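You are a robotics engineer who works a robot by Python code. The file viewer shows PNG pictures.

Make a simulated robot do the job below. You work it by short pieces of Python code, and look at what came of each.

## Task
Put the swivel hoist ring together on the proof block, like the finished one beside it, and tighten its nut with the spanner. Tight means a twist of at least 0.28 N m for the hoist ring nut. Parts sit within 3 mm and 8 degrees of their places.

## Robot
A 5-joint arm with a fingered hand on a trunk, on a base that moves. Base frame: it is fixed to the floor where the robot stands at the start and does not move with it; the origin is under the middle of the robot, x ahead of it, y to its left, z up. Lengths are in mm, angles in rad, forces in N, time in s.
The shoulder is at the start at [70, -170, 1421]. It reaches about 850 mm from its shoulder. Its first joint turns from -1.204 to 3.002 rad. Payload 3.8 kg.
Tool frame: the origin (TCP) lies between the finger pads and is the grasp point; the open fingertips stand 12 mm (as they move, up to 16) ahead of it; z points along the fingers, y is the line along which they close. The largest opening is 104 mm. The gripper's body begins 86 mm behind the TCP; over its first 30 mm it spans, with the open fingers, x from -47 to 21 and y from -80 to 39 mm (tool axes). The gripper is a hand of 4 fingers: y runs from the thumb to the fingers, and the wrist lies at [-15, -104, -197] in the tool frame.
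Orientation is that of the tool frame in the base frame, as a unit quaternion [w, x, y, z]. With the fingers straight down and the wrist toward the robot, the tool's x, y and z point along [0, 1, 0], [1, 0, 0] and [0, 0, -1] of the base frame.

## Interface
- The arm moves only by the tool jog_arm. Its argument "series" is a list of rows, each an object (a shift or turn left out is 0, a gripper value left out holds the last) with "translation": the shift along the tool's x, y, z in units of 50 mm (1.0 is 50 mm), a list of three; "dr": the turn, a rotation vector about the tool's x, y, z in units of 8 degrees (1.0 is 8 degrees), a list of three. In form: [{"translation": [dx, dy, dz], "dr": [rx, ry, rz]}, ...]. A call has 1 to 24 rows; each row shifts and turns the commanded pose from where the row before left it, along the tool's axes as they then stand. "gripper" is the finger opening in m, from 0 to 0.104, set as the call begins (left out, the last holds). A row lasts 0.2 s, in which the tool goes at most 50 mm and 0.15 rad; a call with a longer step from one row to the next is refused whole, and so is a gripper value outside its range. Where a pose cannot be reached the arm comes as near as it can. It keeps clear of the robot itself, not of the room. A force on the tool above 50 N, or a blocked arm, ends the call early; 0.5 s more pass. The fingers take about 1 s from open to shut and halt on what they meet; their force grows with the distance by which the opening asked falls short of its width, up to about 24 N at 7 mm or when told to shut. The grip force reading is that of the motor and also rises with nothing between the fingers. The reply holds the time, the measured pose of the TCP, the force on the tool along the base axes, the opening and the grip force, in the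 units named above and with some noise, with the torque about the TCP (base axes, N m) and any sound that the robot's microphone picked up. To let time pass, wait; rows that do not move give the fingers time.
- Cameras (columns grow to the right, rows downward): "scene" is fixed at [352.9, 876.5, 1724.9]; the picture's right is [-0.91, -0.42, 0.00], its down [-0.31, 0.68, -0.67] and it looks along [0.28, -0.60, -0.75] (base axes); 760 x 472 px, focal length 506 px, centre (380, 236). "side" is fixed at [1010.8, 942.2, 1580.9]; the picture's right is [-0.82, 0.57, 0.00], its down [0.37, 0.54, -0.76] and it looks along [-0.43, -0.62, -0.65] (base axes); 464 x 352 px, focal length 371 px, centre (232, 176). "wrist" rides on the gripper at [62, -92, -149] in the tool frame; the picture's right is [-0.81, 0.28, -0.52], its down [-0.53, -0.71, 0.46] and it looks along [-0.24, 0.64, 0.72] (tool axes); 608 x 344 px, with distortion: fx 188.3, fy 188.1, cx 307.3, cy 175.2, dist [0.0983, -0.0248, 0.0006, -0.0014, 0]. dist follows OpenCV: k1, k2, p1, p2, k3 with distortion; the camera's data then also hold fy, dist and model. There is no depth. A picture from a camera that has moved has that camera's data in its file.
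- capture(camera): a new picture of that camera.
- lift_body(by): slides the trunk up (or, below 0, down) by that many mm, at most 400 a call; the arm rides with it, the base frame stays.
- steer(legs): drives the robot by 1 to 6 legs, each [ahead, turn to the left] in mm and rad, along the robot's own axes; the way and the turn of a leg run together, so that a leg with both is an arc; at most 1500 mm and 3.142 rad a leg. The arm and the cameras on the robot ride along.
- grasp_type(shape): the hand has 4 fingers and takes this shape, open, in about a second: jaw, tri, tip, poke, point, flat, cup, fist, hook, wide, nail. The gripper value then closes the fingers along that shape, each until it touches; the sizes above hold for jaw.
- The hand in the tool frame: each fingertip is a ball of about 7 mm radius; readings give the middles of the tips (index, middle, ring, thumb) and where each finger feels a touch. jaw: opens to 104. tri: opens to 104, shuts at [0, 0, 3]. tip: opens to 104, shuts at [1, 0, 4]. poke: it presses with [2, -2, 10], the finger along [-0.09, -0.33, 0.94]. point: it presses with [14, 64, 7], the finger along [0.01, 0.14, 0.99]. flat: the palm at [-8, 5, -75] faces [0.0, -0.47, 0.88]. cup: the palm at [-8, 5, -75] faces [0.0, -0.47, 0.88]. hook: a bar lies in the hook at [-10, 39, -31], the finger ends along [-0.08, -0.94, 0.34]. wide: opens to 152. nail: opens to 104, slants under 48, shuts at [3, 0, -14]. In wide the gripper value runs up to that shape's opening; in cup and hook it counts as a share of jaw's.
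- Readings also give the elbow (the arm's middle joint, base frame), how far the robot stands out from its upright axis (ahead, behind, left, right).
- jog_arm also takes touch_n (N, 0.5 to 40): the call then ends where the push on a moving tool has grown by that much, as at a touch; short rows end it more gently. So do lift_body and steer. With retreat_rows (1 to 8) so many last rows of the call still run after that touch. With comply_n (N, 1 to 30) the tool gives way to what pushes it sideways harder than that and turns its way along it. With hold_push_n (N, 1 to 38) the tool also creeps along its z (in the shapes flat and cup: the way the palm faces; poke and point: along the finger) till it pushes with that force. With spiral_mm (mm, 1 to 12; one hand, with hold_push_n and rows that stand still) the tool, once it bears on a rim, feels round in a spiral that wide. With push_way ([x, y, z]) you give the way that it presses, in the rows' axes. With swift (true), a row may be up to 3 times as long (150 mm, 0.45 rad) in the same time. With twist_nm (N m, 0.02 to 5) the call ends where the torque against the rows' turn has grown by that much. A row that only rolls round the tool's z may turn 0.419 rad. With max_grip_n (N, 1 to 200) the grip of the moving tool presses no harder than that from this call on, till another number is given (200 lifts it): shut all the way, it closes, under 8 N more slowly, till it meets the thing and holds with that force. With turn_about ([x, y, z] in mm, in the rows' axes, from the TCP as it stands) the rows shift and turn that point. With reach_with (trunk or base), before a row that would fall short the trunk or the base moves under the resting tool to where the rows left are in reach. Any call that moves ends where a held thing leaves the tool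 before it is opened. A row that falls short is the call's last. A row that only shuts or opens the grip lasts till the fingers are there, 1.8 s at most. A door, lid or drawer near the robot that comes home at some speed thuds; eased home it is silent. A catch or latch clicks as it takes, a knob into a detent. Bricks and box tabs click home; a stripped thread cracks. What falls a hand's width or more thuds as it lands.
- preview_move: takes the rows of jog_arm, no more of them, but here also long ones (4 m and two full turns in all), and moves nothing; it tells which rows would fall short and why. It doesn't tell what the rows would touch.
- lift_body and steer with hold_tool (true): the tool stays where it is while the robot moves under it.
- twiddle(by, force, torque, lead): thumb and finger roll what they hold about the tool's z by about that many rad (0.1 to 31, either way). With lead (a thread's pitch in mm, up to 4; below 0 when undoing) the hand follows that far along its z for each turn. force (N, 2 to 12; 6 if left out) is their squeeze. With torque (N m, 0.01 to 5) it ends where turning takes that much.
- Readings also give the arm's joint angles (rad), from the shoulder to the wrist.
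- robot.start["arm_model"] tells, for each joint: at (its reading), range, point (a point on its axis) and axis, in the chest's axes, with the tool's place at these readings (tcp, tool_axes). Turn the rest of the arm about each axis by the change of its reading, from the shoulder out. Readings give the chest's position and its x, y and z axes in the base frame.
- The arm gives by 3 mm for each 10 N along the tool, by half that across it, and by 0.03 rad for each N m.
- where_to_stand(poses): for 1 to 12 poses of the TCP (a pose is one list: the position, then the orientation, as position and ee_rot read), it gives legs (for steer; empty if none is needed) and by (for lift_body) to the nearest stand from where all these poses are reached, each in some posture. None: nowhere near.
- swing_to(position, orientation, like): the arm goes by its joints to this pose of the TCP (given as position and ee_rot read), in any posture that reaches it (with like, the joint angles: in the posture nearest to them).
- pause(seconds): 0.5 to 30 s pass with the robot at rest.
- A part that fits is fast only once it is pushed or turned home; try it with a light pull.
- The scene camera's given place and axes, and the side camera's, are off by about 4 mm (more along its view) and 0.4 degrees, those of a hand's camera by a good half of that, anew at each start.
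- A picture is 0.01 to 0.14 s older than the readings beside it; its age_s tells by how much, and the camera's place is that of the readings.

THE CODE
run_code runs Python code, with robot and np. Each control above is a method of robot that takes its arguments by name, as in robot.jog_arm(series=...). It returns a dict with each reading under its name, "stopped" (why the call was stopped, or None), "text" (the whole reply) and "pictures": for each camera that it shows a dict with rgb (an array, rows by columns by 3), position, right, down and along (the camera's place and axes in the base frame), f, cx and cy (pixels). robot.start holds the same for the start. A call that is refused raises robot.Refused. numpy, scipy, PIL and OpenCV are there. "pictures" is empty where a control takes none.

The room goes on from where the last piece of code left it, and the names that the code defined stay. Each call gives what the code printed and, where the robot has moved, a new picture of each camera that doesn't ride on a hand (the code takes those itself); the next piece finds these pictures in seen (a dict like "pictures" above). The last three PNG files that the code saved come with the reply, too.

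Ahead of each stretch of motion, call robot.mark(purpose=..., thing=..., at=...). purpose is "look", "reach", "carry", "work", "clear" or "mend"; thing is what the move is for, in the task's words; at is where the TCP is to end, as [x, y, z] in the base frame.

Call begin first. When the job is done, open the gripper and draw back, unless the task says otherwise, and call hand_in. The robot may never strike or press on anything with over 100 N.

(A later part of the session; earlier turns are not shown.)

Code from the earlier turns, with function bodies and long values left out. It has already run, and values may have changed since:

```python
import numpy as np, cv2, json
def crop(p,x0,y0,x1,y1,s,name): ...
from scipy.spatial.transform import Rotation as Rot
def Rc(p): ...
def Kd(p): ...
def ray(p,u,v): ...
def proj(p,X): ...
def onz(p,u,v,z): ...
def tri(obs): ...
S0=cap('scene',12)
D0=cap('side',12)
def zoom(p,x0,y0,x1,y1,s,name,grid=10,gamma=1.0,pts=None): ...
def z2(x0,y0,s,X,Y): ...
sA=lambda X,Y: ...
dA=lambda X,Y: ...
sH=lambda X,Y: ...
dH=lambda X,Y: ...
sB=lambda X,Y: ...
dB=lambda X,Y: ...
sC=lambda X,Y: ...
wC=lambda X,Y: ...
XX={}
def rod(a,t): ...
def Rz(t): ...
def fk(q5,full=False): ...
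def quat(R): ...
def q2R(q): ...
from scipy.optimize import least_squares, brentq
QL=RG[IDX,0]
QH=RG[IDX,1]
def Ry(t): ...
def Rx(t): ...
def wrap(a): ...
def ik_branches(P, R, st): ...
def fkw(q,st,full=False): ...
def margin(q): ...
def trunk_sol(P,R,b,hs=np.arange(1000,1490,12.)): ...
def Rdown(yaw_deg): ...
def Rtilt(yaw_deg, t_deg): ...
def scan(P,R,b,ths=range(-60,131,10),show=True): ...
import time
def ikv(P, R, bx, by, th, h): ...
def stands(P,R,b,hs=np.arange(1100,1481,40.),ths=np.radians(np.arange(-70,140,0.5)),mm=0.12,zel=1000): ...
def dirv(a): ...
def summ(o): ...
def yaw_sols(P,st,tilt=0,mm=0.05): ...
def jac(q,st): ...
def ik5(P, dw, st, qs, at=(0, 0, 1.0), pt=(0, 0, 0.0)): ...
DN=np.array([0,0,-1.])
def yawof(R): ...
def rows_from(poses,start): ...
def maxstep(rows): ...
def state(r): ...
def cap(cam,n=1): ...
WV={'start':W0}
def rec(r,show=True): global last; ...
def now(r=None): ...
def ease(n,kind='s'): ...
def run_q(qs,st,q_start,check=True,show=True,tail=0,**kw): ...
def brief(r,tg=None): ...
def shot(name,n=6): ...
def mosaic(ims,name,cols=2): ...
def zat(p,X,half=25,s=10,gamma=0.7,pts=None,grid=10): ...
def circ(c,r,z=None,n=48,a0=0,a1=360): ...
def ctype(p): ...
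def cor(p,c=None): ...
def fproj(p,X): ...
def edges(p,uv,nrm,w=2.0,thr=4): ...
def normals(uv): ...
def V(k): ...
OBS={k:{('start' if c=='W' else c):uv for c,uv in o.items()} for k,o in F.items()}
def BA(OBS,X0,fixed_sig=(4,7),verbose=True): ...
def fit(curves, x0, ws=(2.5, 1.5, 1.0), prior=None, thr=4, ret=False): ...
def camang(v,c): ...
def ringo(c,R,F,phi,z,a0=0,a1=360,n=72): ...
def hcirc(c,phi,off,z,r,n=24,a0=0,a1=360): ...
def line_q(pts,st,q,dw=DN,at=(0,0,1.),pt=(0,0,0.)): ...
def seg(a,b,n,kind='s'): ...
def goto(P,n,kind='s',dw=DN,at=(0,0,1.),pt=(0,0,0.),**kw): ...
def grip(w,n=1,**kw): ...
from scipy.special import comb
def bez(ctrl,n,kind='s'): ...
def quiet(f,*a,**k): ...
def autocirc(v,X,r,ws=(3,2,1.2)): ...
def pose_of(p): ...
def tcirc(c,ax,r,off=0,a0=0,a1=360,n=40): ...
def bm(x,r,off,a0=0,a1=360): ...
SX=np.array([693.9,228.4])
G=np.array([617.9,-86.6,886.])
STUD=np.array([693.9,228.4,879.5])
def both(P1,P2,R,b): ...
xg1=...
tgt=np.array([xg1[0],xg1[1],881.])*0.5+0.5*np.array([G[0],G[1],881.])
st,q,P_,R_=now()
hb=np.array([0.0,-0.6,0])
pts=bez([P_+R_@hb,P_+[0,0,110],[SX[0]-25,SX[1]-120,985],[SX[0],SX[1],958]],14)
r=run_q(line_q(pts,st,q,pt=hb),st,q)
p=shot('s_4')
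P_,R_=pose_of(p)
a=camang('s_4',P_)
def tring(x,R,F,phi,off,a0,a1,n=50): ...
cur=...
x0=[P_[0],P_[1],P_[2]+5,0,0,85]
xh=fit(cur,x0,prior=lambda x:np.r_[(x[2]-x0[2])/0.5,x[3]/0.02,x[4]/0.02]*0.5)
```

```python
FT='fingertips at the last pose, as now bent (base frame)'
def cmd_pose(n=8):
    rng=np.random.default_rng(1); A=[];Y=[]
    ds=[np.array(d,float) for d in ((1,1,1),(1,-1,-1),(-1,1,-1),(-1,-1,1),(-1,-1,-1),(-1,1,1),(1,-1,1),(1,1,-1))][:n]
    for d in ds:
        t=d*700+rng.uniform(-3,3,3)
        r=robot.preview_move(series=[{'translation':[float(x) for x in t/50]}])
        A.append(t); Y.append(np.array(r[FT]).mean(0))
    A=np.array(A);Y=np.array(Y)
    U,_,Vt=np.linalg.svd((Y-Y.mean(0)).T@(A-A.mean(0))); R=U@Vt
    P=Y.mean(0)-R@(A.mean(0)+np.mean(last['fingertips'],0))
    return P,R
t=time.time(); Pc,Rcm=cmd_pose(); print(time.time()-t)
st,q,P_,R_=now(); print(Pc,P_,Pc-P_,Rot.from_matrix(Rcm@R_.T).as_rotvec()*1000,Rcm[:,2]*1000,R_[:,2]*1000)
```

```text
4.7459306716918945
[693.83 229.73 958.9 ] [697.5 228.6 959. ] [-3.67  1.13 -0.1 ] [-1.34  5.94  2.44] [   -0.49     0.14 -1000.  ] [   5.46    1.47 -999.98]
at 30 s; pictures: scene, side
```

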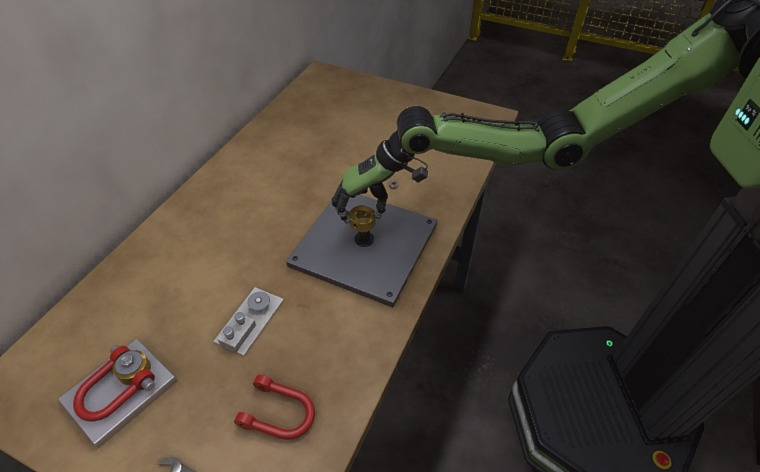

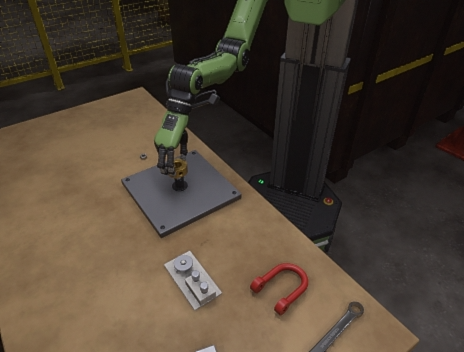

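```python
CMD=[Pc,Rcm]
def cstand():
    return state(last)[0]+np.array([0,0,0,0.])
def cmd_q():
    st,q,P,R=now()
    s=least_squares(lambda x:np.r_[fkw(x,st)[0]-CMD[0],300*Rot.from_matrix(fkw(x,st)[1]@CMD[1].T).as_rotvec()],q)
    return st,s.x,s.fun
def run_poses(poses,check=True,show=True,tail=0,**kw):
    global CMD
    rows=rows_from(poses,CMD); ms=maxstep(rows); assert ms[0]<=50 and ms[1]<=0.15,ms
    rows+=[{'translation':[0,0,0]}]*tail
    if check:
        t=robot.preview_move(series=rows)['text']; assert t.startswith('every row'),t
    r=rec(robot.jog_arm(series=rows,**kw),False)
    if r['stopped'] or 'hold_push_n' in kw or 'comply_n' in kw: CMD=list(cmd_pose(4))
    else: CMD=list(poses[-1])
    if show: brief(r,CMD)
    return r
def run_qs(qs,st,**kw):
    assert min(margin(x) for x in qs)>0
    return run_poses([fkw(x,st) for x in qs],**kw)
def move(pts,dw=DN,at=(0,0,1.),pt=(0,0,0.),**kw):
    st,qc,_=cmd_q(); return run_qs(line_q(pts,st,qc,dw,at,pt),st,**kw)
st,qc,res=cmd_q(); print(qc.round(3).tolist(),now()[1].tolist(),res)
r=move(seg(CMD[0],[695.3,226.8,936],4)); print(r['joint angles'],cmd_q()[1].round(3).tolist())
p=shot('s_5'); P_,R_=pose_of(p); a=camang('s_5',P_)
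cur=[('s_5',c[1]) for c in cur]
x0=[P_[0],P_[1],P_[2]+4.3,0,0,83]
xh=fit(cur,x0,prior=lambda x:np.r_[(x[2]-x0[2])/0.5,x[3]/0.02,x[4]/0.02]*0.5); print('in hand',R_.T@(xh[:3]-P_))
for h in ('h1','h3','h4'):
    uv,x=autocirc('s_5',XX[h],6.4); print(h,x[:2]-XX[h][:2]); OBS[h]['s_5']=uv
zoom(p,240,150,370,280,8,'b.png',gamma=0.6,pts=fproj(cor(p),np.vstack([c[1](xh) for c in cur]+[circ([*SX,880],21.8),circ([*SX,929.6],4.9)])))
```

```text
[0.761, 0.005, 1.073, -1.188, 0.008] [0.768, 0.009, 1.058, -1.178, 0.007] [ 0.04 -0.07  0.    0.13  0.08  0.1 ]
t 31.1 P [696.9 227.6 935.9] yaw 30.2 z [0.001, -0.003, -1.0] F [-0.1, -0.3, -3.4] T [0.01, 0.05, 0.03] grip 43.4/24.3 h 1335.9 stop None err [ 1.6  0.8 -0.1] [-0.003, -0.001, 0.003]
   > touch: [[8.5, 26.6, 3.9], [-6.4, 26.9, 4.4], -, [1.3, -27.1, 3.2]]
   > joints allow a turn about the tool's z of: [0.0, 0.0]
[0.759, 0.01, 0.0, 0.995, 0.0, -1.108, 0.007] [0.752, 0.01, 1.009, -1.115, 0.012]
fit [696.66 228.59 941.08  -0.    -0.02  89.41] n 134 med 0.14
in hand [ 0.96  0.28 -5.18]
h1 [ 3.07 -2.56]
h3 [ 1.   -0.19]
h4 [ 2.61 -0.26]
at 31 s; pictures: scene, side, b.png
```

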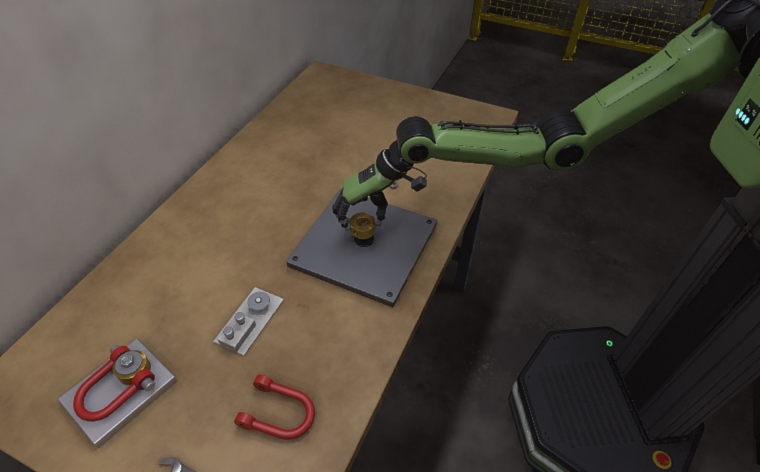

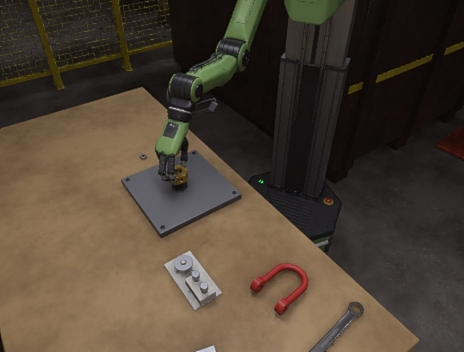

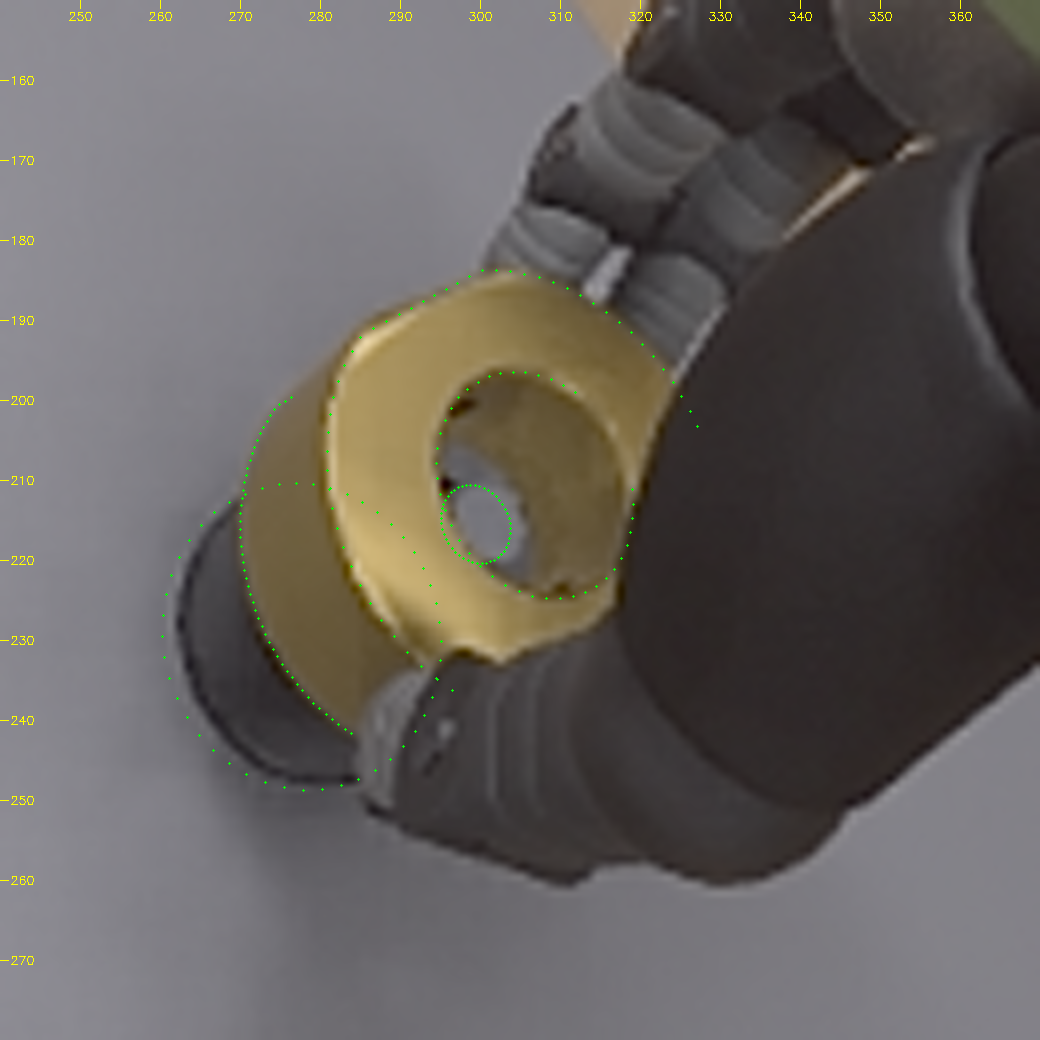

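```python
hm=np.mean([XX[k] for k in ('h1','h2','h3','h4')],0)
BLK=dict(c=hm[:2].copy(),yaw=np.degrees(np.arctan2(*( (XX['h1']+XX['h4']-XX['h2']-XX['h3'])[[1,0]]))),z=879.8,hs=110.4,he=124.3,zs=881.2)
print(BLK)
def bpt(B,x,y,z): return np.array([B['c'][0],B['c'][1],0])+np.outer(np.atleast_1d(x),dirv(B['yaw']))+np.outer(np.atleast_1d(y),dirv(B['yaw']+90))+np.array([0,0,z])
# hand mask from the stillness of the hand region
HM=np.zeros((344,608),np.uint8)
cv2.fillPoly(HM,[np.array([(608,115),(560,122),(500,145),(420,128),(370,115),(345,122),(315,148),(296,175),(272,200),(250,225),(272,275),(300,290),(350,268),(385,232),(440,290),(470,344),(608,344)],np.int32)],1)
def block_curves(B):
    cs=[]
    t=np.linspace(-1,1,60)*(B['he']-8)
    for s in (1,-1):
        cs.append(bpt(B,t,0*t+s*B['he'],B['z'])); cs.append(bpt(B,0*t+s*B['he'],t,B['z']))
    for sx in (1,-1):
        for sy in (1,-1): cs.append(circ(bpt(B,sx*B['hs'],sy*B['hs'],B['zs'])[0],6.4,n=40))
    return cs
def vis(p,c,X,mask):
    d=(X-c['position'])@c['along']; cc=(X-c['position'])@np.array([c['right'],c['down']]).T/d[:,None]
    uv=fproj(c,X); ok=(d>20)&(np.linalg.norm(cc,axis=1)<1.75)&(uv[:,0]>3)&(uv[:,0]<604)&(uv[:,1]>3)&(uv[:,1]<340)
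    iu=np.clip(uv[:,0],0,607).astype(int); iv=np.clip(uv[:,1],0,343).astype(int)
    return ok&(mask[iv,iu]==0)
def wcor(c,x,P):
    # rigid move of the camera in the world: shift x[:3], turn x[3:] mrad about P
    o=dict(c); R=Rot.from_rotvec(x[3:]/1000).as_matrix()
    o['position']=P+R@(c['position']-P)+x[:3]
    for k in ('right','down','along'): o[k]=R@c[k]
    return o
def block_data(p,c,B,w,mask=HM):
    D=[]
    for X in block_curves(B):
        uv=fproj(c,X); n=normals(uv); v=vis(p,c,X,mask); uv=np.where(v[:,None],uv,10.); e,ok=edges(p,uv,n,w); D.append((e,n,ok&v))
    return D
def locate(v,sig=(1.5,5.),mask=HM,verbose=True):
    p=V(v); c0=cor(p); P=pose_of(p)[0]; x=np.zeros(6); cs=block_curves(BLK)
    for w in (3,1.5,1.0):
        D=block_data(p,wcor(c0,x,P),BLK,w,mask)
        def f(y):
            c=wcor(c0,y,P)
            return np.concatenate([((fproj(c,X)-e)*n).sum(1)[ok] for X,(e,n,ok) in zip(cs,D)]+[y[:3]/sig[0]*0.4,y[3:]/sig[1]*0.4])
        s=least_squares(f,x,loss='cauchy',f_scale=0.4); x=s.x
    if verbose: print(v,'shift',x[:3],'turn',x[3:],'n',[int(d[2].sum()) for d in D],'med',np.median(np.abs(s.fun)).round(2))
    p['loc']=x
    return wcor(c0,x,P)
def fit_block(views):
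    global BLK
    keys=['yaw','he','hs','zs']
    def mk(y): 
        B=dict(BLK); B.update({k:y[i] for i,k in enumerate(keys)}); return B
    y=np.r_[[BLK[k] for k in keys],np.concatenate([V(v).get('loc',np.zeros(6)) for v in views])]
    c0=[cor(V(v)) for v in views]; Ps=[pose_of(V(v))[0] for v in views]
    for w in (2,1.2):
        DD=[block_data(V(v),wcor(c0[i],y[4+6*i:10+6*i],Ps[i]),mk(y),w) for i,v in enumerate(views)]
        def f(y):
            cs=block_curves(mk(y)); r=[]
            for i,D in enumerate(DD):
                x=y[4+6*i:10+6*i]; c=wcor(c0[i],x,Ps[i])
                r+=[((fproj(c,X)-e)*n).sum(1)[ok] for X,(e,n,ok) in zip(cs,D)]+[x[:3]/1.5*0.4,x[3:]/5*0.4]
            return np.concatenate(r)
        y=least_squares(f,y,loss='cauchy',f_scale=0.4).x
    BLK=mk(y); print(BLK)
vs=['s_1','s_2','s_3','s_4','s_5']
for v in vs: locate(v,verbose=False)
fit_block(vs)
for v in vs: locate(v); print('     ',WV[v]['rd']['position'],WV[v]['rd']['force'],WV[v]['rd']['chest position'])
c=locate('s_5')
zoom(WV['s_5'],0,0,608,344,2,'a.png',grid=50,gamma=0.7,pts=np.vstack([fproj(c,X)[vis(0,c,X,HM)] for X in block_curves(BLK)]))
```

```text
{'c': array([693.92, 228.46]), 'yaw': np.float64(0.4372250217917497), 'z': 879.8, 'hs': 110.4, 'he': 124.3, 'zs': 881.2}
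{'c': array([693.92, 228.46]), 'yaw': np.float64(0.3702667345893454), 'z': 879.8, 'hs': np.float64(111.25317712345978), 'he': np.float64(124.62910813664352), 'zs': np.float64(879.7307570546897)}
s_1 shift [-0.9   0.09 -0.72] turn [ 4.77 -2.31 -1.46] n [58, 14, 34, 33, 40, 15, 40, 0] med 0.13
      [694.3, 229.9, 968.2] [-0.4, 0.9, -2.0] [0.7, 0.3, 1336.4]
s_2 shift [-1.11  0.74 -1.08] turn [3.71 2.27 0.27] n [56, 11, 31, 31, 40, 40, 40, 0] med 0.15
      [693.2, 229.1, 908.4] [0.4, 0.6, 0.9] [-0.3, 0.4, 1337.6]
s_3 shift [-1.47  1.04 -0.15] turn [ 6.61 -5.22  0.04] n [57, 15, 33, 32, 40, 34, 40, 0] med 0.12
      [692.2, 228.8, 951.5] [-0.5, 0.0, -0.7] [-0.2, 0.5, 1337.7]
s_4 shift [-1.49  1.09 -0.06] turn [ 3.5  -1.48  0.95] n [59, 15, 33, 32, 40, 23, 40, 0] med 0.12
      [697.5, 228.6, 959.0] [0.7, -0.7, -2.9] [0.2, 0.3, 1335.9]
s_5 shift [-1.46  1.16 -2.22] turn [4.57 0.37 0.04] n [59, 16, 32, 31, 40, 40, 40, 0] med 0.13
      [696.9, 227.6, 935.9] [-0.1, -0.3, -3.4] [-0.0, 0.3, 1335.9]
s_5 shift [-1.46  1.16 -2.22] turn [4.57 0.37 0.04] n [59, 16, 32, 31, 40, 40, 40, 0] med 0.13
at 31 s; pictures: a.png
```

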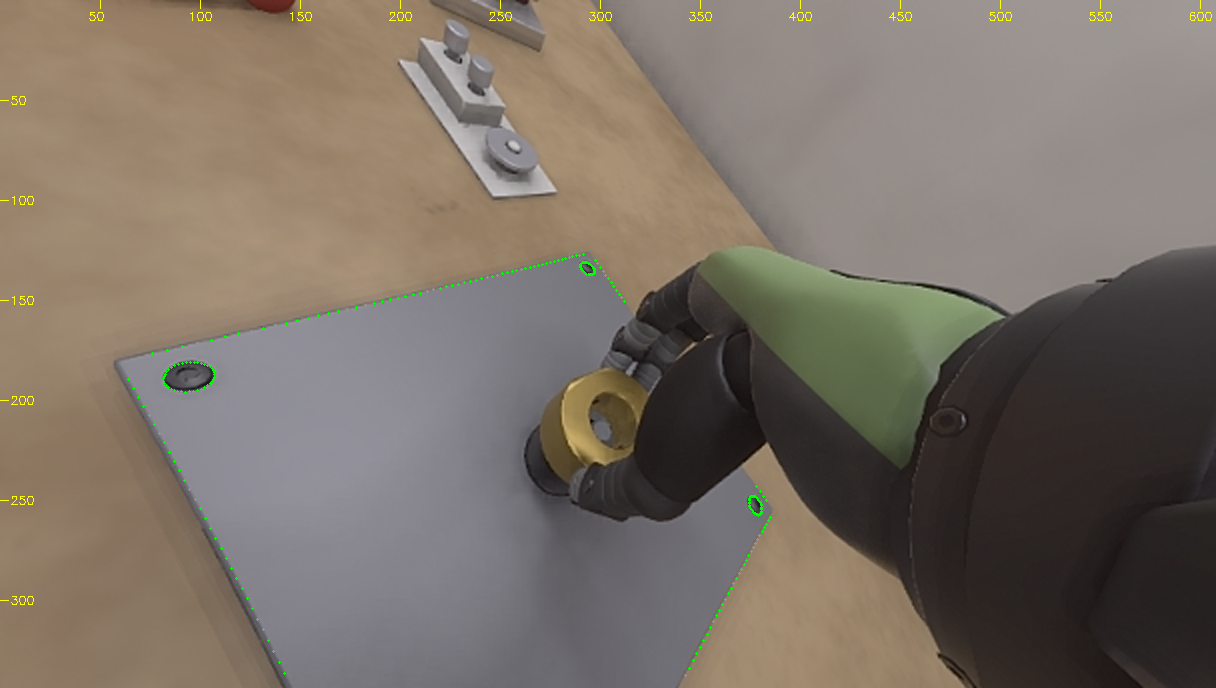

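```python
def located(v,**k):
    c=locate(v,**k); o=dict(c); o['fixed']=True; return o
for v in ('s_3','s_4','s_5'):
    c=located(v,verbose=False); a=camang(v,SX)
    xf=fit([(c,lambda x:circ(x,21.8,879.8,a0=a-70,a1=a+70))],SX)
    if v=='s_3':
        fit([(c,lambda x:circ(x,12.7,909.4,a0=a-110,a1=a+110))],SX); fit([(c,lambda x:circ(x,4.9,929.6))],SX)
P_,R_=pose_of(c); a=camang('s_5',P_); zt_=P_[2]+c['loc'][2]+4.5
xr=fit([(c,lambda x:circ(x,13.8,zt_,a0=a-150,a1=a+150)),(c,lambda x:ringo(x,27.5,25.5,85,zt_-24,a-70,a+30))],P_[:2])
d=xf-xr; print('shift needed',d)
```

```text
fit [693.56 229.17] n 48 med 0.12
fit [694.24 228.7 ] n 44 med 0.14
fit [692.7  228.89] n 44 med 0.12
fit [693.58 229.14] n 48 med 0.12
fit [693.63 229.08] n 48 med 0.12
fit [695.49 230.04] n 116 med 0.13
shift needed [-1.87 -0.96]
at 31 s; pictures: none, as the robot has not moved
```

```python
T=np.array([693.7,225.9])
r=move([[*T,933]]+seg([*T,933],[*T,900],7,'l'),touch_n=5); print(r['fingertips'])
p=shot('s_6'); c=located('s_6')
zoom(p,240,150,370,280,8,'b.png',gamma=0.6)
```

```text
t 33.4 P [693.7 226.  907.3] yaw 30.2 z [0.001, -0.003, -1.0] F [-0.3, 1.0, -1.8] T [-0.01, -0.01, 0.0] grip 43.0/24.1 h 1335.8 stop stopped in row 8: the force on the tool changed by as much as was asked; the commanded pose now lies on the row's line, as far along as the tool got err [-0.05  0.08  0.12] [-0.003, -0.001, 0.004]
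   > touch: [[8.8, 27.0, 4.2], [-6.6, 27.3, 4.5], -, [1.7, -26.8, 2.7]]
   > joints allow a turn about the tool's z of: [0.0, 0.0]
   > stopped in row 8: the force on the tool changed by as much as was asked; the commanded pose now lies on the row's line, as far along as the tool got
[[8.6, 31.0, 3.7], [-8.8, 31.2, 3.8], [-24.4, -3.6, -66.1], [0.7, -32.3, 3.4]]
s_6 shift [-0.73  0.64 -1.45] turn [ 4.68  2.02 -0.94] n [58, 12, 32, 31, 40, 40, 40, 0] med 0.14
at 33 s; pictures: scene, side, b.png
```

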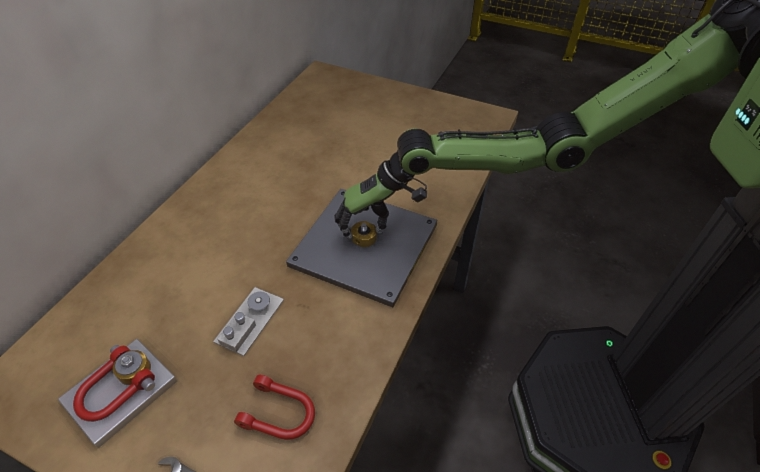

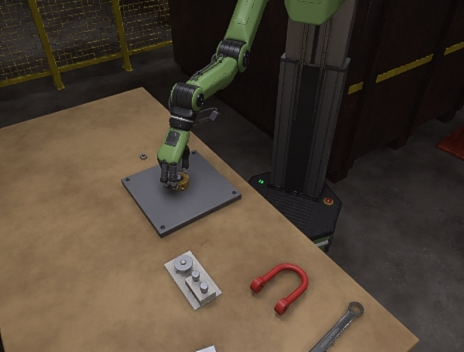

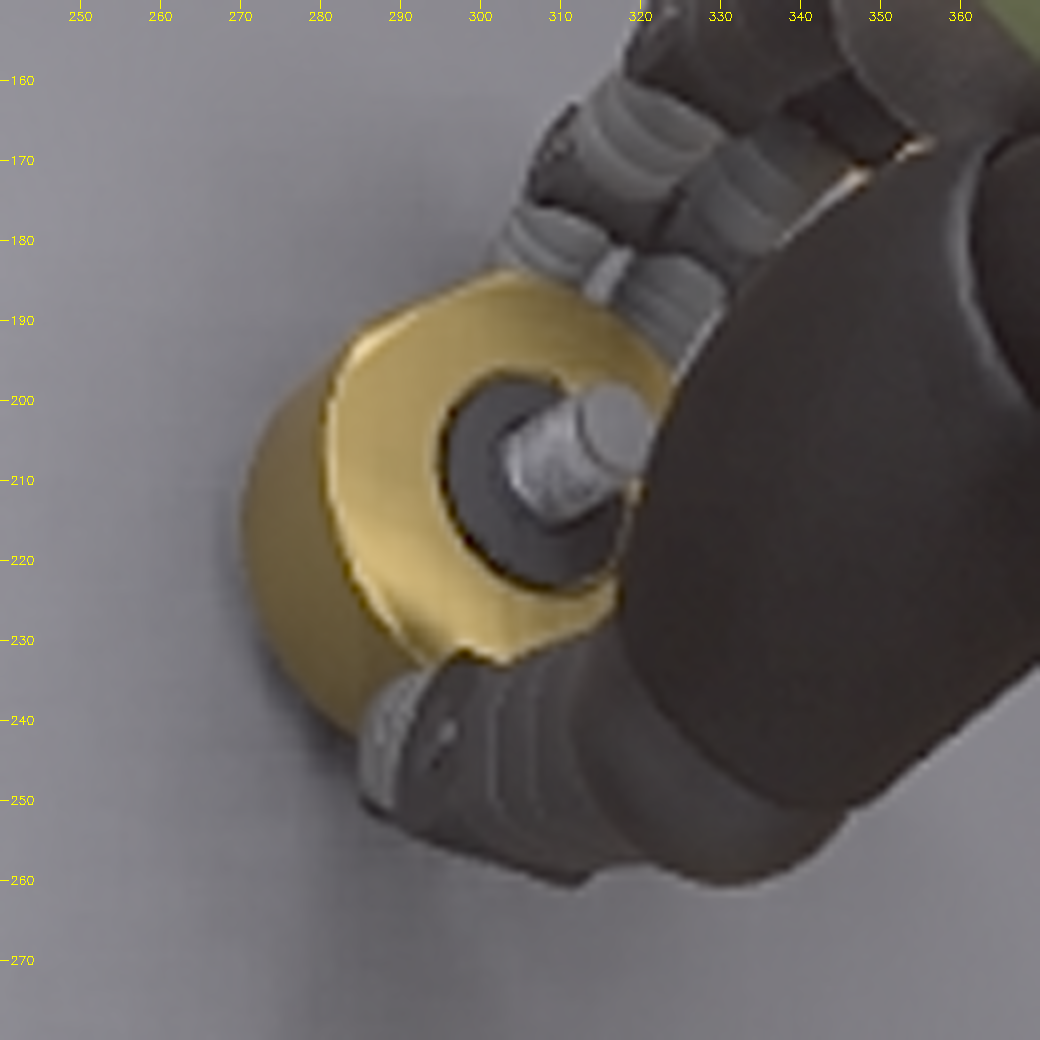

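```python
def tube_sil(C,r,cam,side):
    t=np.gradient(C,axis=0); t/=np.linalg.norm(t,axis=1,keepdims=True)
    v=C-cam; n=np.cross(t,v); n/=np.linalg.norm(n,axis=1,keepdims=True)
    return C+side*r*n
BD=dict(hw=34.7,L=68.,rb=7.,re=16.5,te=16.,rh=5.5)
def bail_frame(x):
    # x: cx,cy,cz,yaw of pin axis,pitch(deg, bow down +),roll
    R=Rz(np.radians(x[3]-90))@Rx(np.radians(x[5]))@Ry(-np.radians(x[4])); return np.array(x[:3]),R   # local: +y pin axis, -x toward bow
def bail_line(x,D,part):
    o,R=bail_frame(x)
    if part=='bow':
        a=np.radians(np.linspace(-90,90,40)); L=np.stack([-D['L']-D['hw']*np.cos(a),D['hw']*np.sin(a),0*a],1)
    else:
        s=np.linspace(22,D['L'],16); L=np.stack([-s,part*D['hw']+0*s,0*s],1)
    return L@R.T+o
def bail_circ(x,D,y,r,a0=0,a1=360,n=36):
    o,R=bail_frame(x); a=np.radians(np.linspace(a0,a1,n))
    return np.stack([r*np.cos(a),y+0*a,r*np.sin(a)],1)@R.T+o
def bail_curves(c,x_of,D_of,parts=('bow',1,-1),eyes=(1,-1),x0=None):
    cam=np.array(c['position']); cur=[]
    for part in parts:
        for s in (1,-1): cur.append((c,lambda x,part=part,s=s:tube_sil(bail_line(x_of(x),D_of(x),part),D_of(x)['rb'],cam,s)))
    o,R=bail_frame(x_of(x0)); cl=R.T@(cam-o); D0_=D_of(x0); av=np.degrees(np.arctan2(cl[2],cl[0]))
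    for e in eyes:
        for f in (1,-1):
            y=e*D0_['hw']+f*D0_['te']/2; seen=(cl[1]-y)*f>0
            yf=lambda x,e=e,f=f:e*D_of(x)['hw']+f*D_of(x)['te']/2
            if seen:
                cur.append((c,lambda x,yf=yf:bail_circ(x_of(x),D_of(x),yf(x),D_of(x)['re'],-140,140)))
                if abs(cl[1]-y)>0.25*np.hypot(cl[0],cl[2]): cur.append((c,lambda x,yf=yf:bail_circ(x_of(x),D_of(x),yf(x),D_of(x)['rh'],n=20)))
            else: cur.append((c,lambda x,yf=yf:bail_circ(x_of(x),D_of(x),yf(x),D_of(x)['re'],max(av-65,-140),min(av+65,140),16)))
    return cur
# fit() must not correct a camera twice
_cor=cor
def fit(curves,x0,ws=(2.5,1.5,1.0),prior=None,thr=4,ret=False,mask=None):
    x=np.array(x0,float); cv=[_cor(V(v)) if isinstance(v,str) else v for v,_ in curves]
    for w in ws:
        data=[]
        for (v,fn),c in zip(curves,cv):
            X=fn(x); uv=fproj(c,X); n=normals(uv); H,W=c['rgb'].shape[:2]
            inn=(uv[:,0]>3)&(uv[:,0]<W-3)&(uv[:,1]>3)&(uv[:,1]<H-3)
            if mask is not None and 'dist' in c: inn&=vis(0,c,X,mask)
            src=V(v) if isinstance(v,str) else c
            e,ok=edges(src,np.where(inn[:,None],uv,10.),n,w,thr); data.append((e,n,ok&inn))
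        def f(y):
            r=[(((fproj(c,fn(y))-e)*n).sum(1))[ok] for (v,fn),c,(e,n,ok) in zip(curves,cv,data)]
            if prior is not None: r.append(np.atleast_1d(prior(y)))
            return np.concatenate(r)
        s=least_squares(f,x,loss='cauchy',f_scale=0.3); x=s.x
    r=f(x); print('fit',x,'n',len(r),'med',np.median(np.abs(r)).round(2))
    return x
keys=['hw','L','rb','re','te','rh']
x_of=lambda x:[x[0],x[1],x[2],x[3],x[4],0]; D_of=lambda x:dict(zip(keys,x[5:]))
x0=np.r_[701.6,639,880,96.2,5.3,[BD[k] for k in keys]]
cs=[cor(S0),cor(D0),cor(WV['s_1'])]
cur=sum([bail_curves(c,x_of,D_of,x0=x0) for c in cs],[])
xbl=fit(cur,x0,ws=(3,2,1.5,1),prior=lambda x:(x-x0)/3*0.3)
def ov(c,cur,x): return np.vstack([fproj(c,f(x)) for v,f in cur if v is c])
zoom(S0,225,365,325,450,8,'a.png',pts=ov(cs[0],cur,xbl),gamma=0.8)
zoom(WV['s_1'],10,0,170,45,7,'b.png',pts=ov(cs[2],cur,xbl),gamma=0.7)
zoom(WV['s_6'],170,0,290,100,9,'c.png',gamma=0.8)
```

```text
fit [700.81 639.83 877.66  98.48   5.56  35.01  64.99   7.63  16.66  15.22   5.75] n 629 med 0.16
at 33 s; pictures: a.png, b.png, c.png
```

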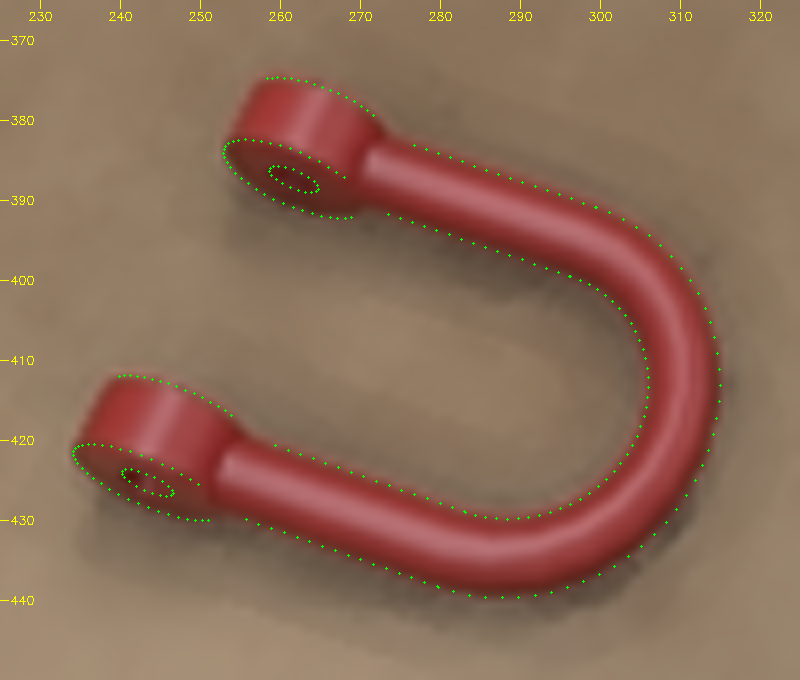

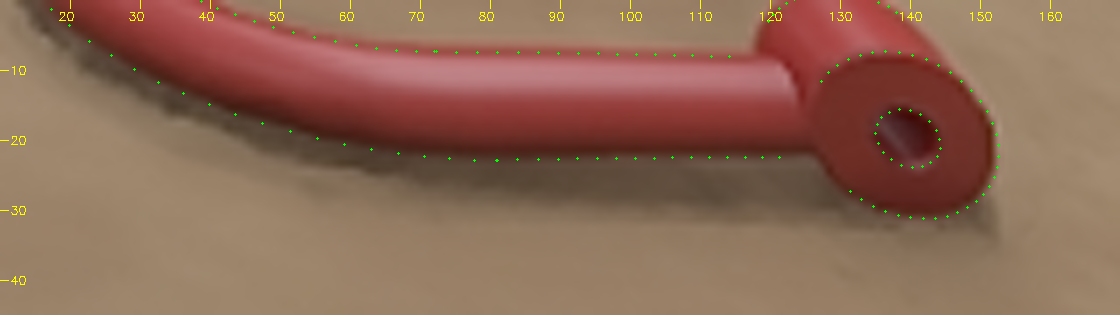

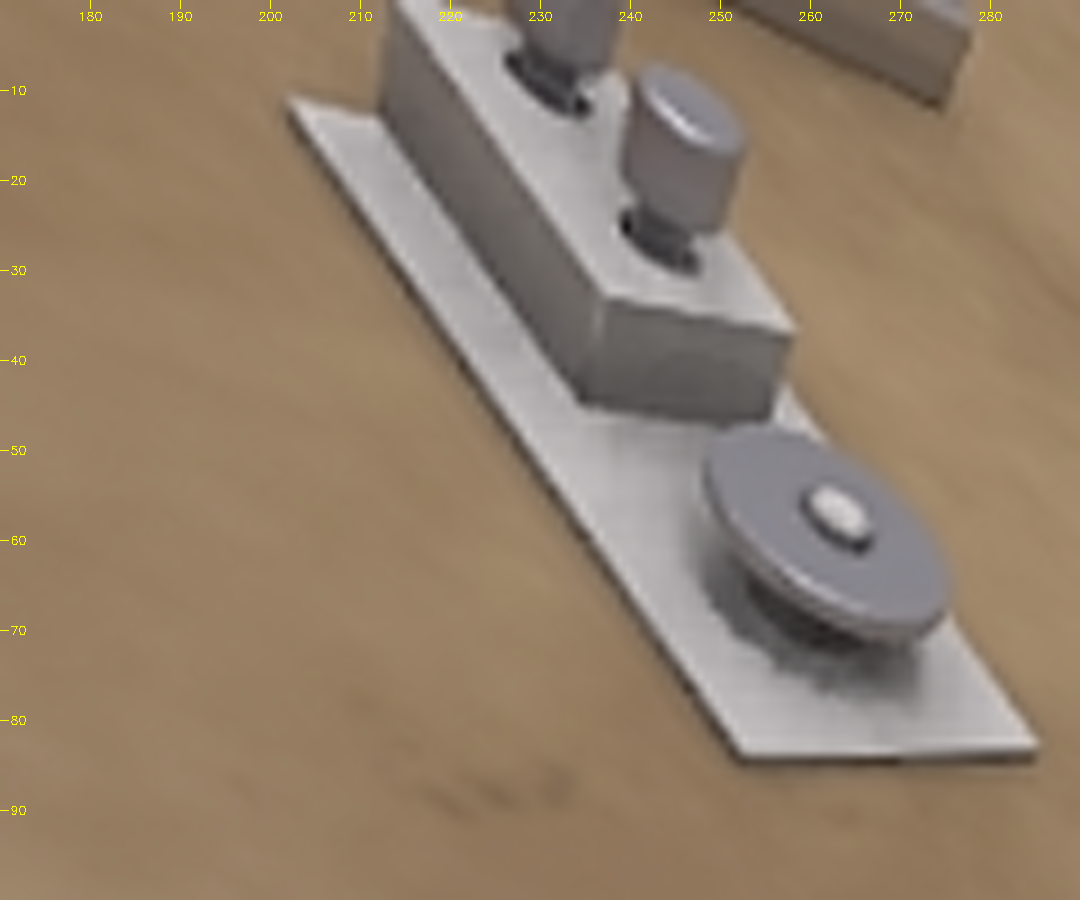

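```python
BAILG=np.array([661.2,633.9,876.6]); BY=98.5
for th in (68,72,76):
    b=(422*np.cos(np.radians(th)),422*np.sin(np.radians(th)))
    print(th,np.round(b),trunk_sol(BAILG,Rdown(BY),(*b,np.radians(th))))
b=(130,401)
print('place',[(round(a),h,q) for a,h,q in stands(STUD+[0,0,16]-40*dirv(85-90),Rdown(85),b,hs=np.arange(1200,1400,20.))])
sol=trunk_sol(BAILG,Rdown(BY),(*b,np.radians(72)))[0]; qB=sol[1]
st,qc,_=cmd_q()
q_up=line_q([CMD[0]+[0,0,50]],st,qc)[0]
for t in np.linspace(0,1,11):
    p,R,pts=fkw(q_up+(qB-q_up)*t,st,True); print(t.round(1),p,R[:,2],round(yawof(R)),pts[2])
```

```text
68 [158. 391.] [(np.float64(1260.8583185951393), array([-0.89,  1.88,  1.87,  0.03,  1.45]), np.float64(0.7439184044844467))]
72 [130. 401.] [(np.float64(1295.7423281541435), array([-0.93,  1.73,  1.72,  0.13,  1.36]), np.float64(0.7844201396549266))]
76 [102. 409.] [(np.float64(1320.64696646962), array([-0.95,  1.61,  1.56,  0.25,  1.29]), np.float64(0.8024349435157253))]
place [(19, np.float64(1200.0), array([-0.81,  2.16,  1.76,  0.54,  1.24])), (20, np.float64(1220.0), array([-0.85,  2.12,  1.75,  0.51,  1.2 ])), (22, np.float64(1240.0), array([-0.89,  2.07,  1.73,  0.49,  1.17])), (24, np.float64(1260.0), array([-0.93,  2.01,  1.71,  0.48,  1.13])), (27, np.float64(1280.0), array([-0.96,  1.94,  1.69,  0.47,  1.09])), (29, np.float64(1300.0), array([-0.99,  1.87,  1.66,  0.46,  1.05])), (32, np.float64(1320.0), array([-1.02,  1.79,  1.62,  0.46,  1.01]))]
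0.0 [693.75 225.92 957.18] [ 0.  0. -1.] 30 [ 368.19   18.06 1109.58]
0.1 [722.69 107.33 898.91] [ 0.06 -0.04 -1.  ] 19 [ 359.53  -54.73 1074.51]
0.2 [735.16 -10.79 866.53] [ 0.15 -0.1  -0.98] 11 [ 342.66 -130.3  1056.92]
0.3 [ 736.73 -116.13  860.3 ] [ 0.24 -0.17 -0.95] 8 [ 322.24 -203.95 1058.51]
0.4 [ 732.5  -198.27  874.88] [ 0.33 -0.23 -0.91] 9 [ 303.07 -270.97 1078.71]
0.5 [ 725.31 -250.67  900.75] [ 0.42 -0.24 -0.88] 14 [ 289.58 -327.1  1114.82]
0.6 [ 714.75 -271.95  926.89] [ 0.47 -0.21 -0.86] 22 [ 285.15 -368.88 1162.26]
0.7 [ 697.3  -265.98  943.87] [ 0.47 -0.15 -0.87] 32 [ 291.75 -393.99 1215.18]
0.8 [ 667.6  -240.84  946.52] [ 0.39 -0.07 -0.92] 41 [ 309.62 -401.43 1267.11]
0.9 [ 620.57 -206.84  935.39] [ 0.24 -0.02 -0.97] 49 [ 337.24 -391.59 1311.72]
1.0 [ 553.62 -174.18  916.5 ] [-0. -0. -1.] 57 [ 371.47 -366.13 1343.57]
at 33 s; pictures: none, as the robot has not moved
```

```python
def blend_path(qa,qb,st,ctrl,wt=0.6,N=40,pt=(0,0,0.),zt=None):
    # TCP along the bezier ctrl; joints near the straight joint line; smooth
    pt=np.array(pt,float)
    C=np.array(ctrl,float); m=len(C)-1; ts=np.linspace(0,1,N+1)
    Bz=sum(comb(m,i)*(ts**i*(1-ts)**(m-i))[:,None]*C[i] for i in range(m+1))
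    Q=np.array([qa+(qb-qa)*t for t in ts])
    za=fkw(qa,st)[1][:,2]; zb=fkw(qb,st)[1][:,2]
    from scipy.sparse import lil_matrix
    def f(x):
        Qx=np.vstack([qa,x.reshape(-1,5),qb]); r=[]
        for i in range(1,N):
            p,R=fkw(Qx[i],st); z=za+(zb-za)*ts[i]
            r.append(np.r_[(p+R@pt-Bz[i])/25,wt*(R[:,2]-z),(Qx[i+1]-2*Qx[i]+Qx[i-1])*N*N/25,(Qx[i+1]-Qx[i])*N*0.1,5*np.maximum(0,QL+0.12-Qx[i]),5*np.maximum(0,Qx[i]-QH+0.12)])
        return np.concatenate(r)
    S=lil_matrix((26*(N-1),5*(N-1)))
    for i in range(N-1): S[26*i:26*i+26,max(0,5*i-5):5*i+10]=1
    x=least_squares(f,Q[1:-1].ravel(),jac_sparsity=S,max_nfev=60).x
    return np.vstack([qa,x.reshape(-1,5),qb])
def resample(Q,st,n=None,vmax=42,wmax=0.13,jmax=0.17,kind='s'):
    ps=[fkw(x,st) for x in Q]
    d=[max(np.linalg.norm(b[0]-a[0])/vmax,Rot.from_matrix(a[1].T@b[1]).magnitude()/wmax,np.abs(Q[i+1]-Q[i]).max()/jmax,1e-6) for i,(a,b) in enumerate(zip(ps,ps[1:]))]
    L=np.r_[0,np.cumsum(d)]
    if n is None: n=int(np.ceil(L[-1]*1.28))
    s=ease(n,kind)*L[-1]
    return [np.array([np.interp(x,L,Q[:,k]) for k in range(5)]) for x in s]
def showpath(qs,st,k=2):
    for x in qs[::-1][::k][::-1]:
        p,R,pts=fkw(x,st,True); print('  P',p.round(),'z',R[:,2],'yaw',round(yawof(R)),'q',x,'elb',pts[2].round())
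stB=np.array([130,401,np.radians(72),st[3]])
qH,e=ik5(BAILG+[0,0,70],DN,stB,qB); print(qH,e,yawof(fkw(qH,stB)[1]))
Pu=CMD[0]+[0,0,45]; q_up=line_q([Pu],st,qc)[0]; PH=fkw(qH,st)[0]
Q=blend_path(q_up,qH,st,[Pu,Pu+[0,-60,50],PH+[120,60,50],PH])
qs=resample(Q,st); print(len(qs)); showpath(qs,st)
```

```text
[-0.99  1.91  1.52  0.63  1.03] 1.0866975464095383e-07 131.82961210448462
23
  P [695. 221. 955.] z [ 0.03  0.03 -1.  ] yaw 28 q [ 0.72  0.02  1.13 -1.16  0.05] elb [ 362.   11. 1099.]
  P [695. 201. 965.] z [ 0.12  0.11 -0.99] yaw 23 q [ 0.61  0.05  1.31 -1.12  0.14] elb [ 343.  -13. 1074.]
  P [691. 161. 976.] z [ 0.25  0.2  -0.95] yaw 17 q [ 0.45  0.12  1.53 -1.04  0.27] elb [ 316.  -56. 1044.]
  P [682.  94. 985.] z [ 0.42  0.25 -0.87] yaw 12 q [ 0.23  0.27  1.74 -0.85  0.44] elb [ 282. -134. 1023.]
  P [667.  18. 987.] z [ 0.55  0.27 -0.79] yaw 18 q [-0.01  0.51  1.84 -0.57  0.61] elb [ 256. -239. 1040.]
  P [647. -48. 983.] z [ 0.57  0.28 -0.77] yaw 36 q [-0.24  0.83  1.84 -0.28  0.75] elb [ 254. -338. 1106.]
  P [628. -91. 976.] z [ 0.51  0.28 -0.82] yaw 52 q [-0.42  1.1   1.8  -0.04  0.83] elb [ 273. -388. 1184.]
  P [ 610. -122.  969.] z [ 0.41  0.25 -0.88] yaw 64 q [-0.57  1.34  1.73  0.15  0.9 ] elb [ 302. -402. 1253.]
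  P [ 592. -144.  962.] z [ 0.29  0.19 -0.94] yaw 73 q [-0.71  1.53  1.67  0.32  0.94] elb [ 334. -393. 1307.]
  P [ 577. -160.  955.] z [ 0.17  0.12 -0.98] yaw 81 q [-0.83  1.7   1.61  0.45  0.98] elb [ 364. -372. 1342.]
  P [ 563. -170.  950.] z [ 0.07  0.05 -1.  ] yaw 86 q [-0.92  1.82  1.56  0.56  1.01] elb [ 389. -348. 1362.]
  P [ 554. -174.  947.] z [-0.  0. -1.] yaw 91 q [-0.99  1.91  1.52  0.63  1.03] elb [ 406. -328. 1372.]
at 33 s; pictures: none, as the robot has not moved
```

```python
sol=trunk_sol(BAILG,Rdown(BY),(130,401,np.radians(68)))[0]; print(sol); qB=sol[1]
robot.mark(purpose='clear',thing='swivel body',at=[694,226,952])
P0=CMD[0].copy()
r=move([P0,P0]+seg(P0,P0+[0,0,45],3),gripper=0.102)
p=shot('s_7')
st,qc,_=cmd_q(); Pu=CMD[0]; PH=fkw(qB,st)[0]; print(PH)
Q=blend_path(qc,qB,st,[Pu,Pu+[0,-60,50],PH+[120,60,50],PH])
qs=resample(Q,st); print(len(qs)); showpath(qs,st,4)
if len(qs)>24: qs=resample(Q,st,24)
robot.mark(purpose='reach',thing='bail',at=[661,634,877])
r=run_qs(qs,st); print(r['joint angles'],qB)
th=state(r)[0][2]
r=rec(robot.steer(legs=[[0,float(np.radians(76)-th)],[422,float(np.radians(-8))]]))
CMD=list(cmd_pose()); print(CMD[0],yawof(CMD[1]))
p=shot('u_1')
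zoom(p,0,0,608,344,2,'a.png',grid=50,gamma=0.7)
zoom(WV['s_7'],230,160,350,280,8,'b.png',gamma=0.6)
```

```text
(np.float64(1265.836778838829), array([-0.9 ,  1.85,  1.76,  0.13,  1.43]), np.float64(0.752374723684909))
t 39.6 P [692.8 226.1 952.5] yaw 29.8 z [0.003, 0.001, -1.0] F [-0.8, -0.2, 0.5] T [0.01, -0.05, 0.04] grip 95.7/0.1 h 1335.9 stop None err [-0.95  0.18  0.32] [0.001, -0.003, -0.0]
   > joints allow a turn about the tool's z of: [0.0, 0.0]
[ 564.17 -133.64  947.27]
20
  P [693. 175. 974.] z [ 0.15  0.15 -0.98] yaw 18 q [ 0.53  0.1   1.44 -1.14  0.24] elb [ 333.  -35. 1061.]
  P [672.  36. 986.] z [ 0.45  0.27 -0.85] yaw 6 q [ 0.09  0.43  1.84 -0.81  0.68] elb [ 269. -200. 1032.]
  P [620. -83. 975.] z [ 0.41  0.31 -0.86] yaw 30 q [-0.41  1.07  1.89 -0.27  1.11] elb [ 268. -384. 1177.]
  P [ 584. -124.  961.] z [ 0.16  0.16 -0.97] yaw 51 q [-0.72  1.57  1.82 -0.    1.32] elb [ 339. -389. 1316.]
  P [ 564. -134.  947.] z [-0. -0. -1.] yaw 61 q [-0.9   1.85  1.76  0.13  1.43] elb [ 394. -341. 1372.]
t 49.4 P [ 565.1 -133.5  947.5] yaw 61.4 z [0.004, -0.001, -1.0] F [0.8, 0.2, -0.2] T [-0.01, 0.01, -0.01] grip 95.8/0.0 h 1335.7 stop None err [0.93 0.14 0.23] [-0.001, -0.004, -0.0]
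   > joints allow a turn about the tool's z of: [0.0, 0.0]
[-0.902, 1.852, 0.0, 1.772, 0.0, 0.119, 1.426] [-0.9   1.85  1.76  0.13  1.43]
clock: 54.6
position: [678.8, 620.9, 946.6]
ee_rot: [0.001, -0.061, 0.998, 0.0]
force: [0.9, 0.3, 0.3]
ft_torque: [0.03, -0.06, -0.03]
grip_width: 95.8
gripper_force: 0.1
shape: tri
fingertips: [[8.3, 57.6, 3.2], [-9.1, 57.9, 3.8], [-25.7, -7.8, -55.6], [0.6, -59.5, 0.8]]
joint angles: [-0.904, 1.852, 0.0, 1.772, 0.0, 0.122, 1.428]
elbow: [661.7, 355.4, 1371.1]
trunk travel left (down, up): [-789.0, 151.0]
robot x, y, heading: [141.6, 406.0, 1.162]
stands out: [488.0, 272.0, 309.0, 562.0]
chest position: [143.6, 403.2, 1336.4]
chest axes: [[0.3984, 0.9172, 0.0013], [-0.9172, 0.3984, 0.0001], [-0.0004, -0.0012, 1.0]]
[678.37 623.19 946.91] 96.95909973014167
at 63 s; pictures: scene, side, a.png, b.png
```

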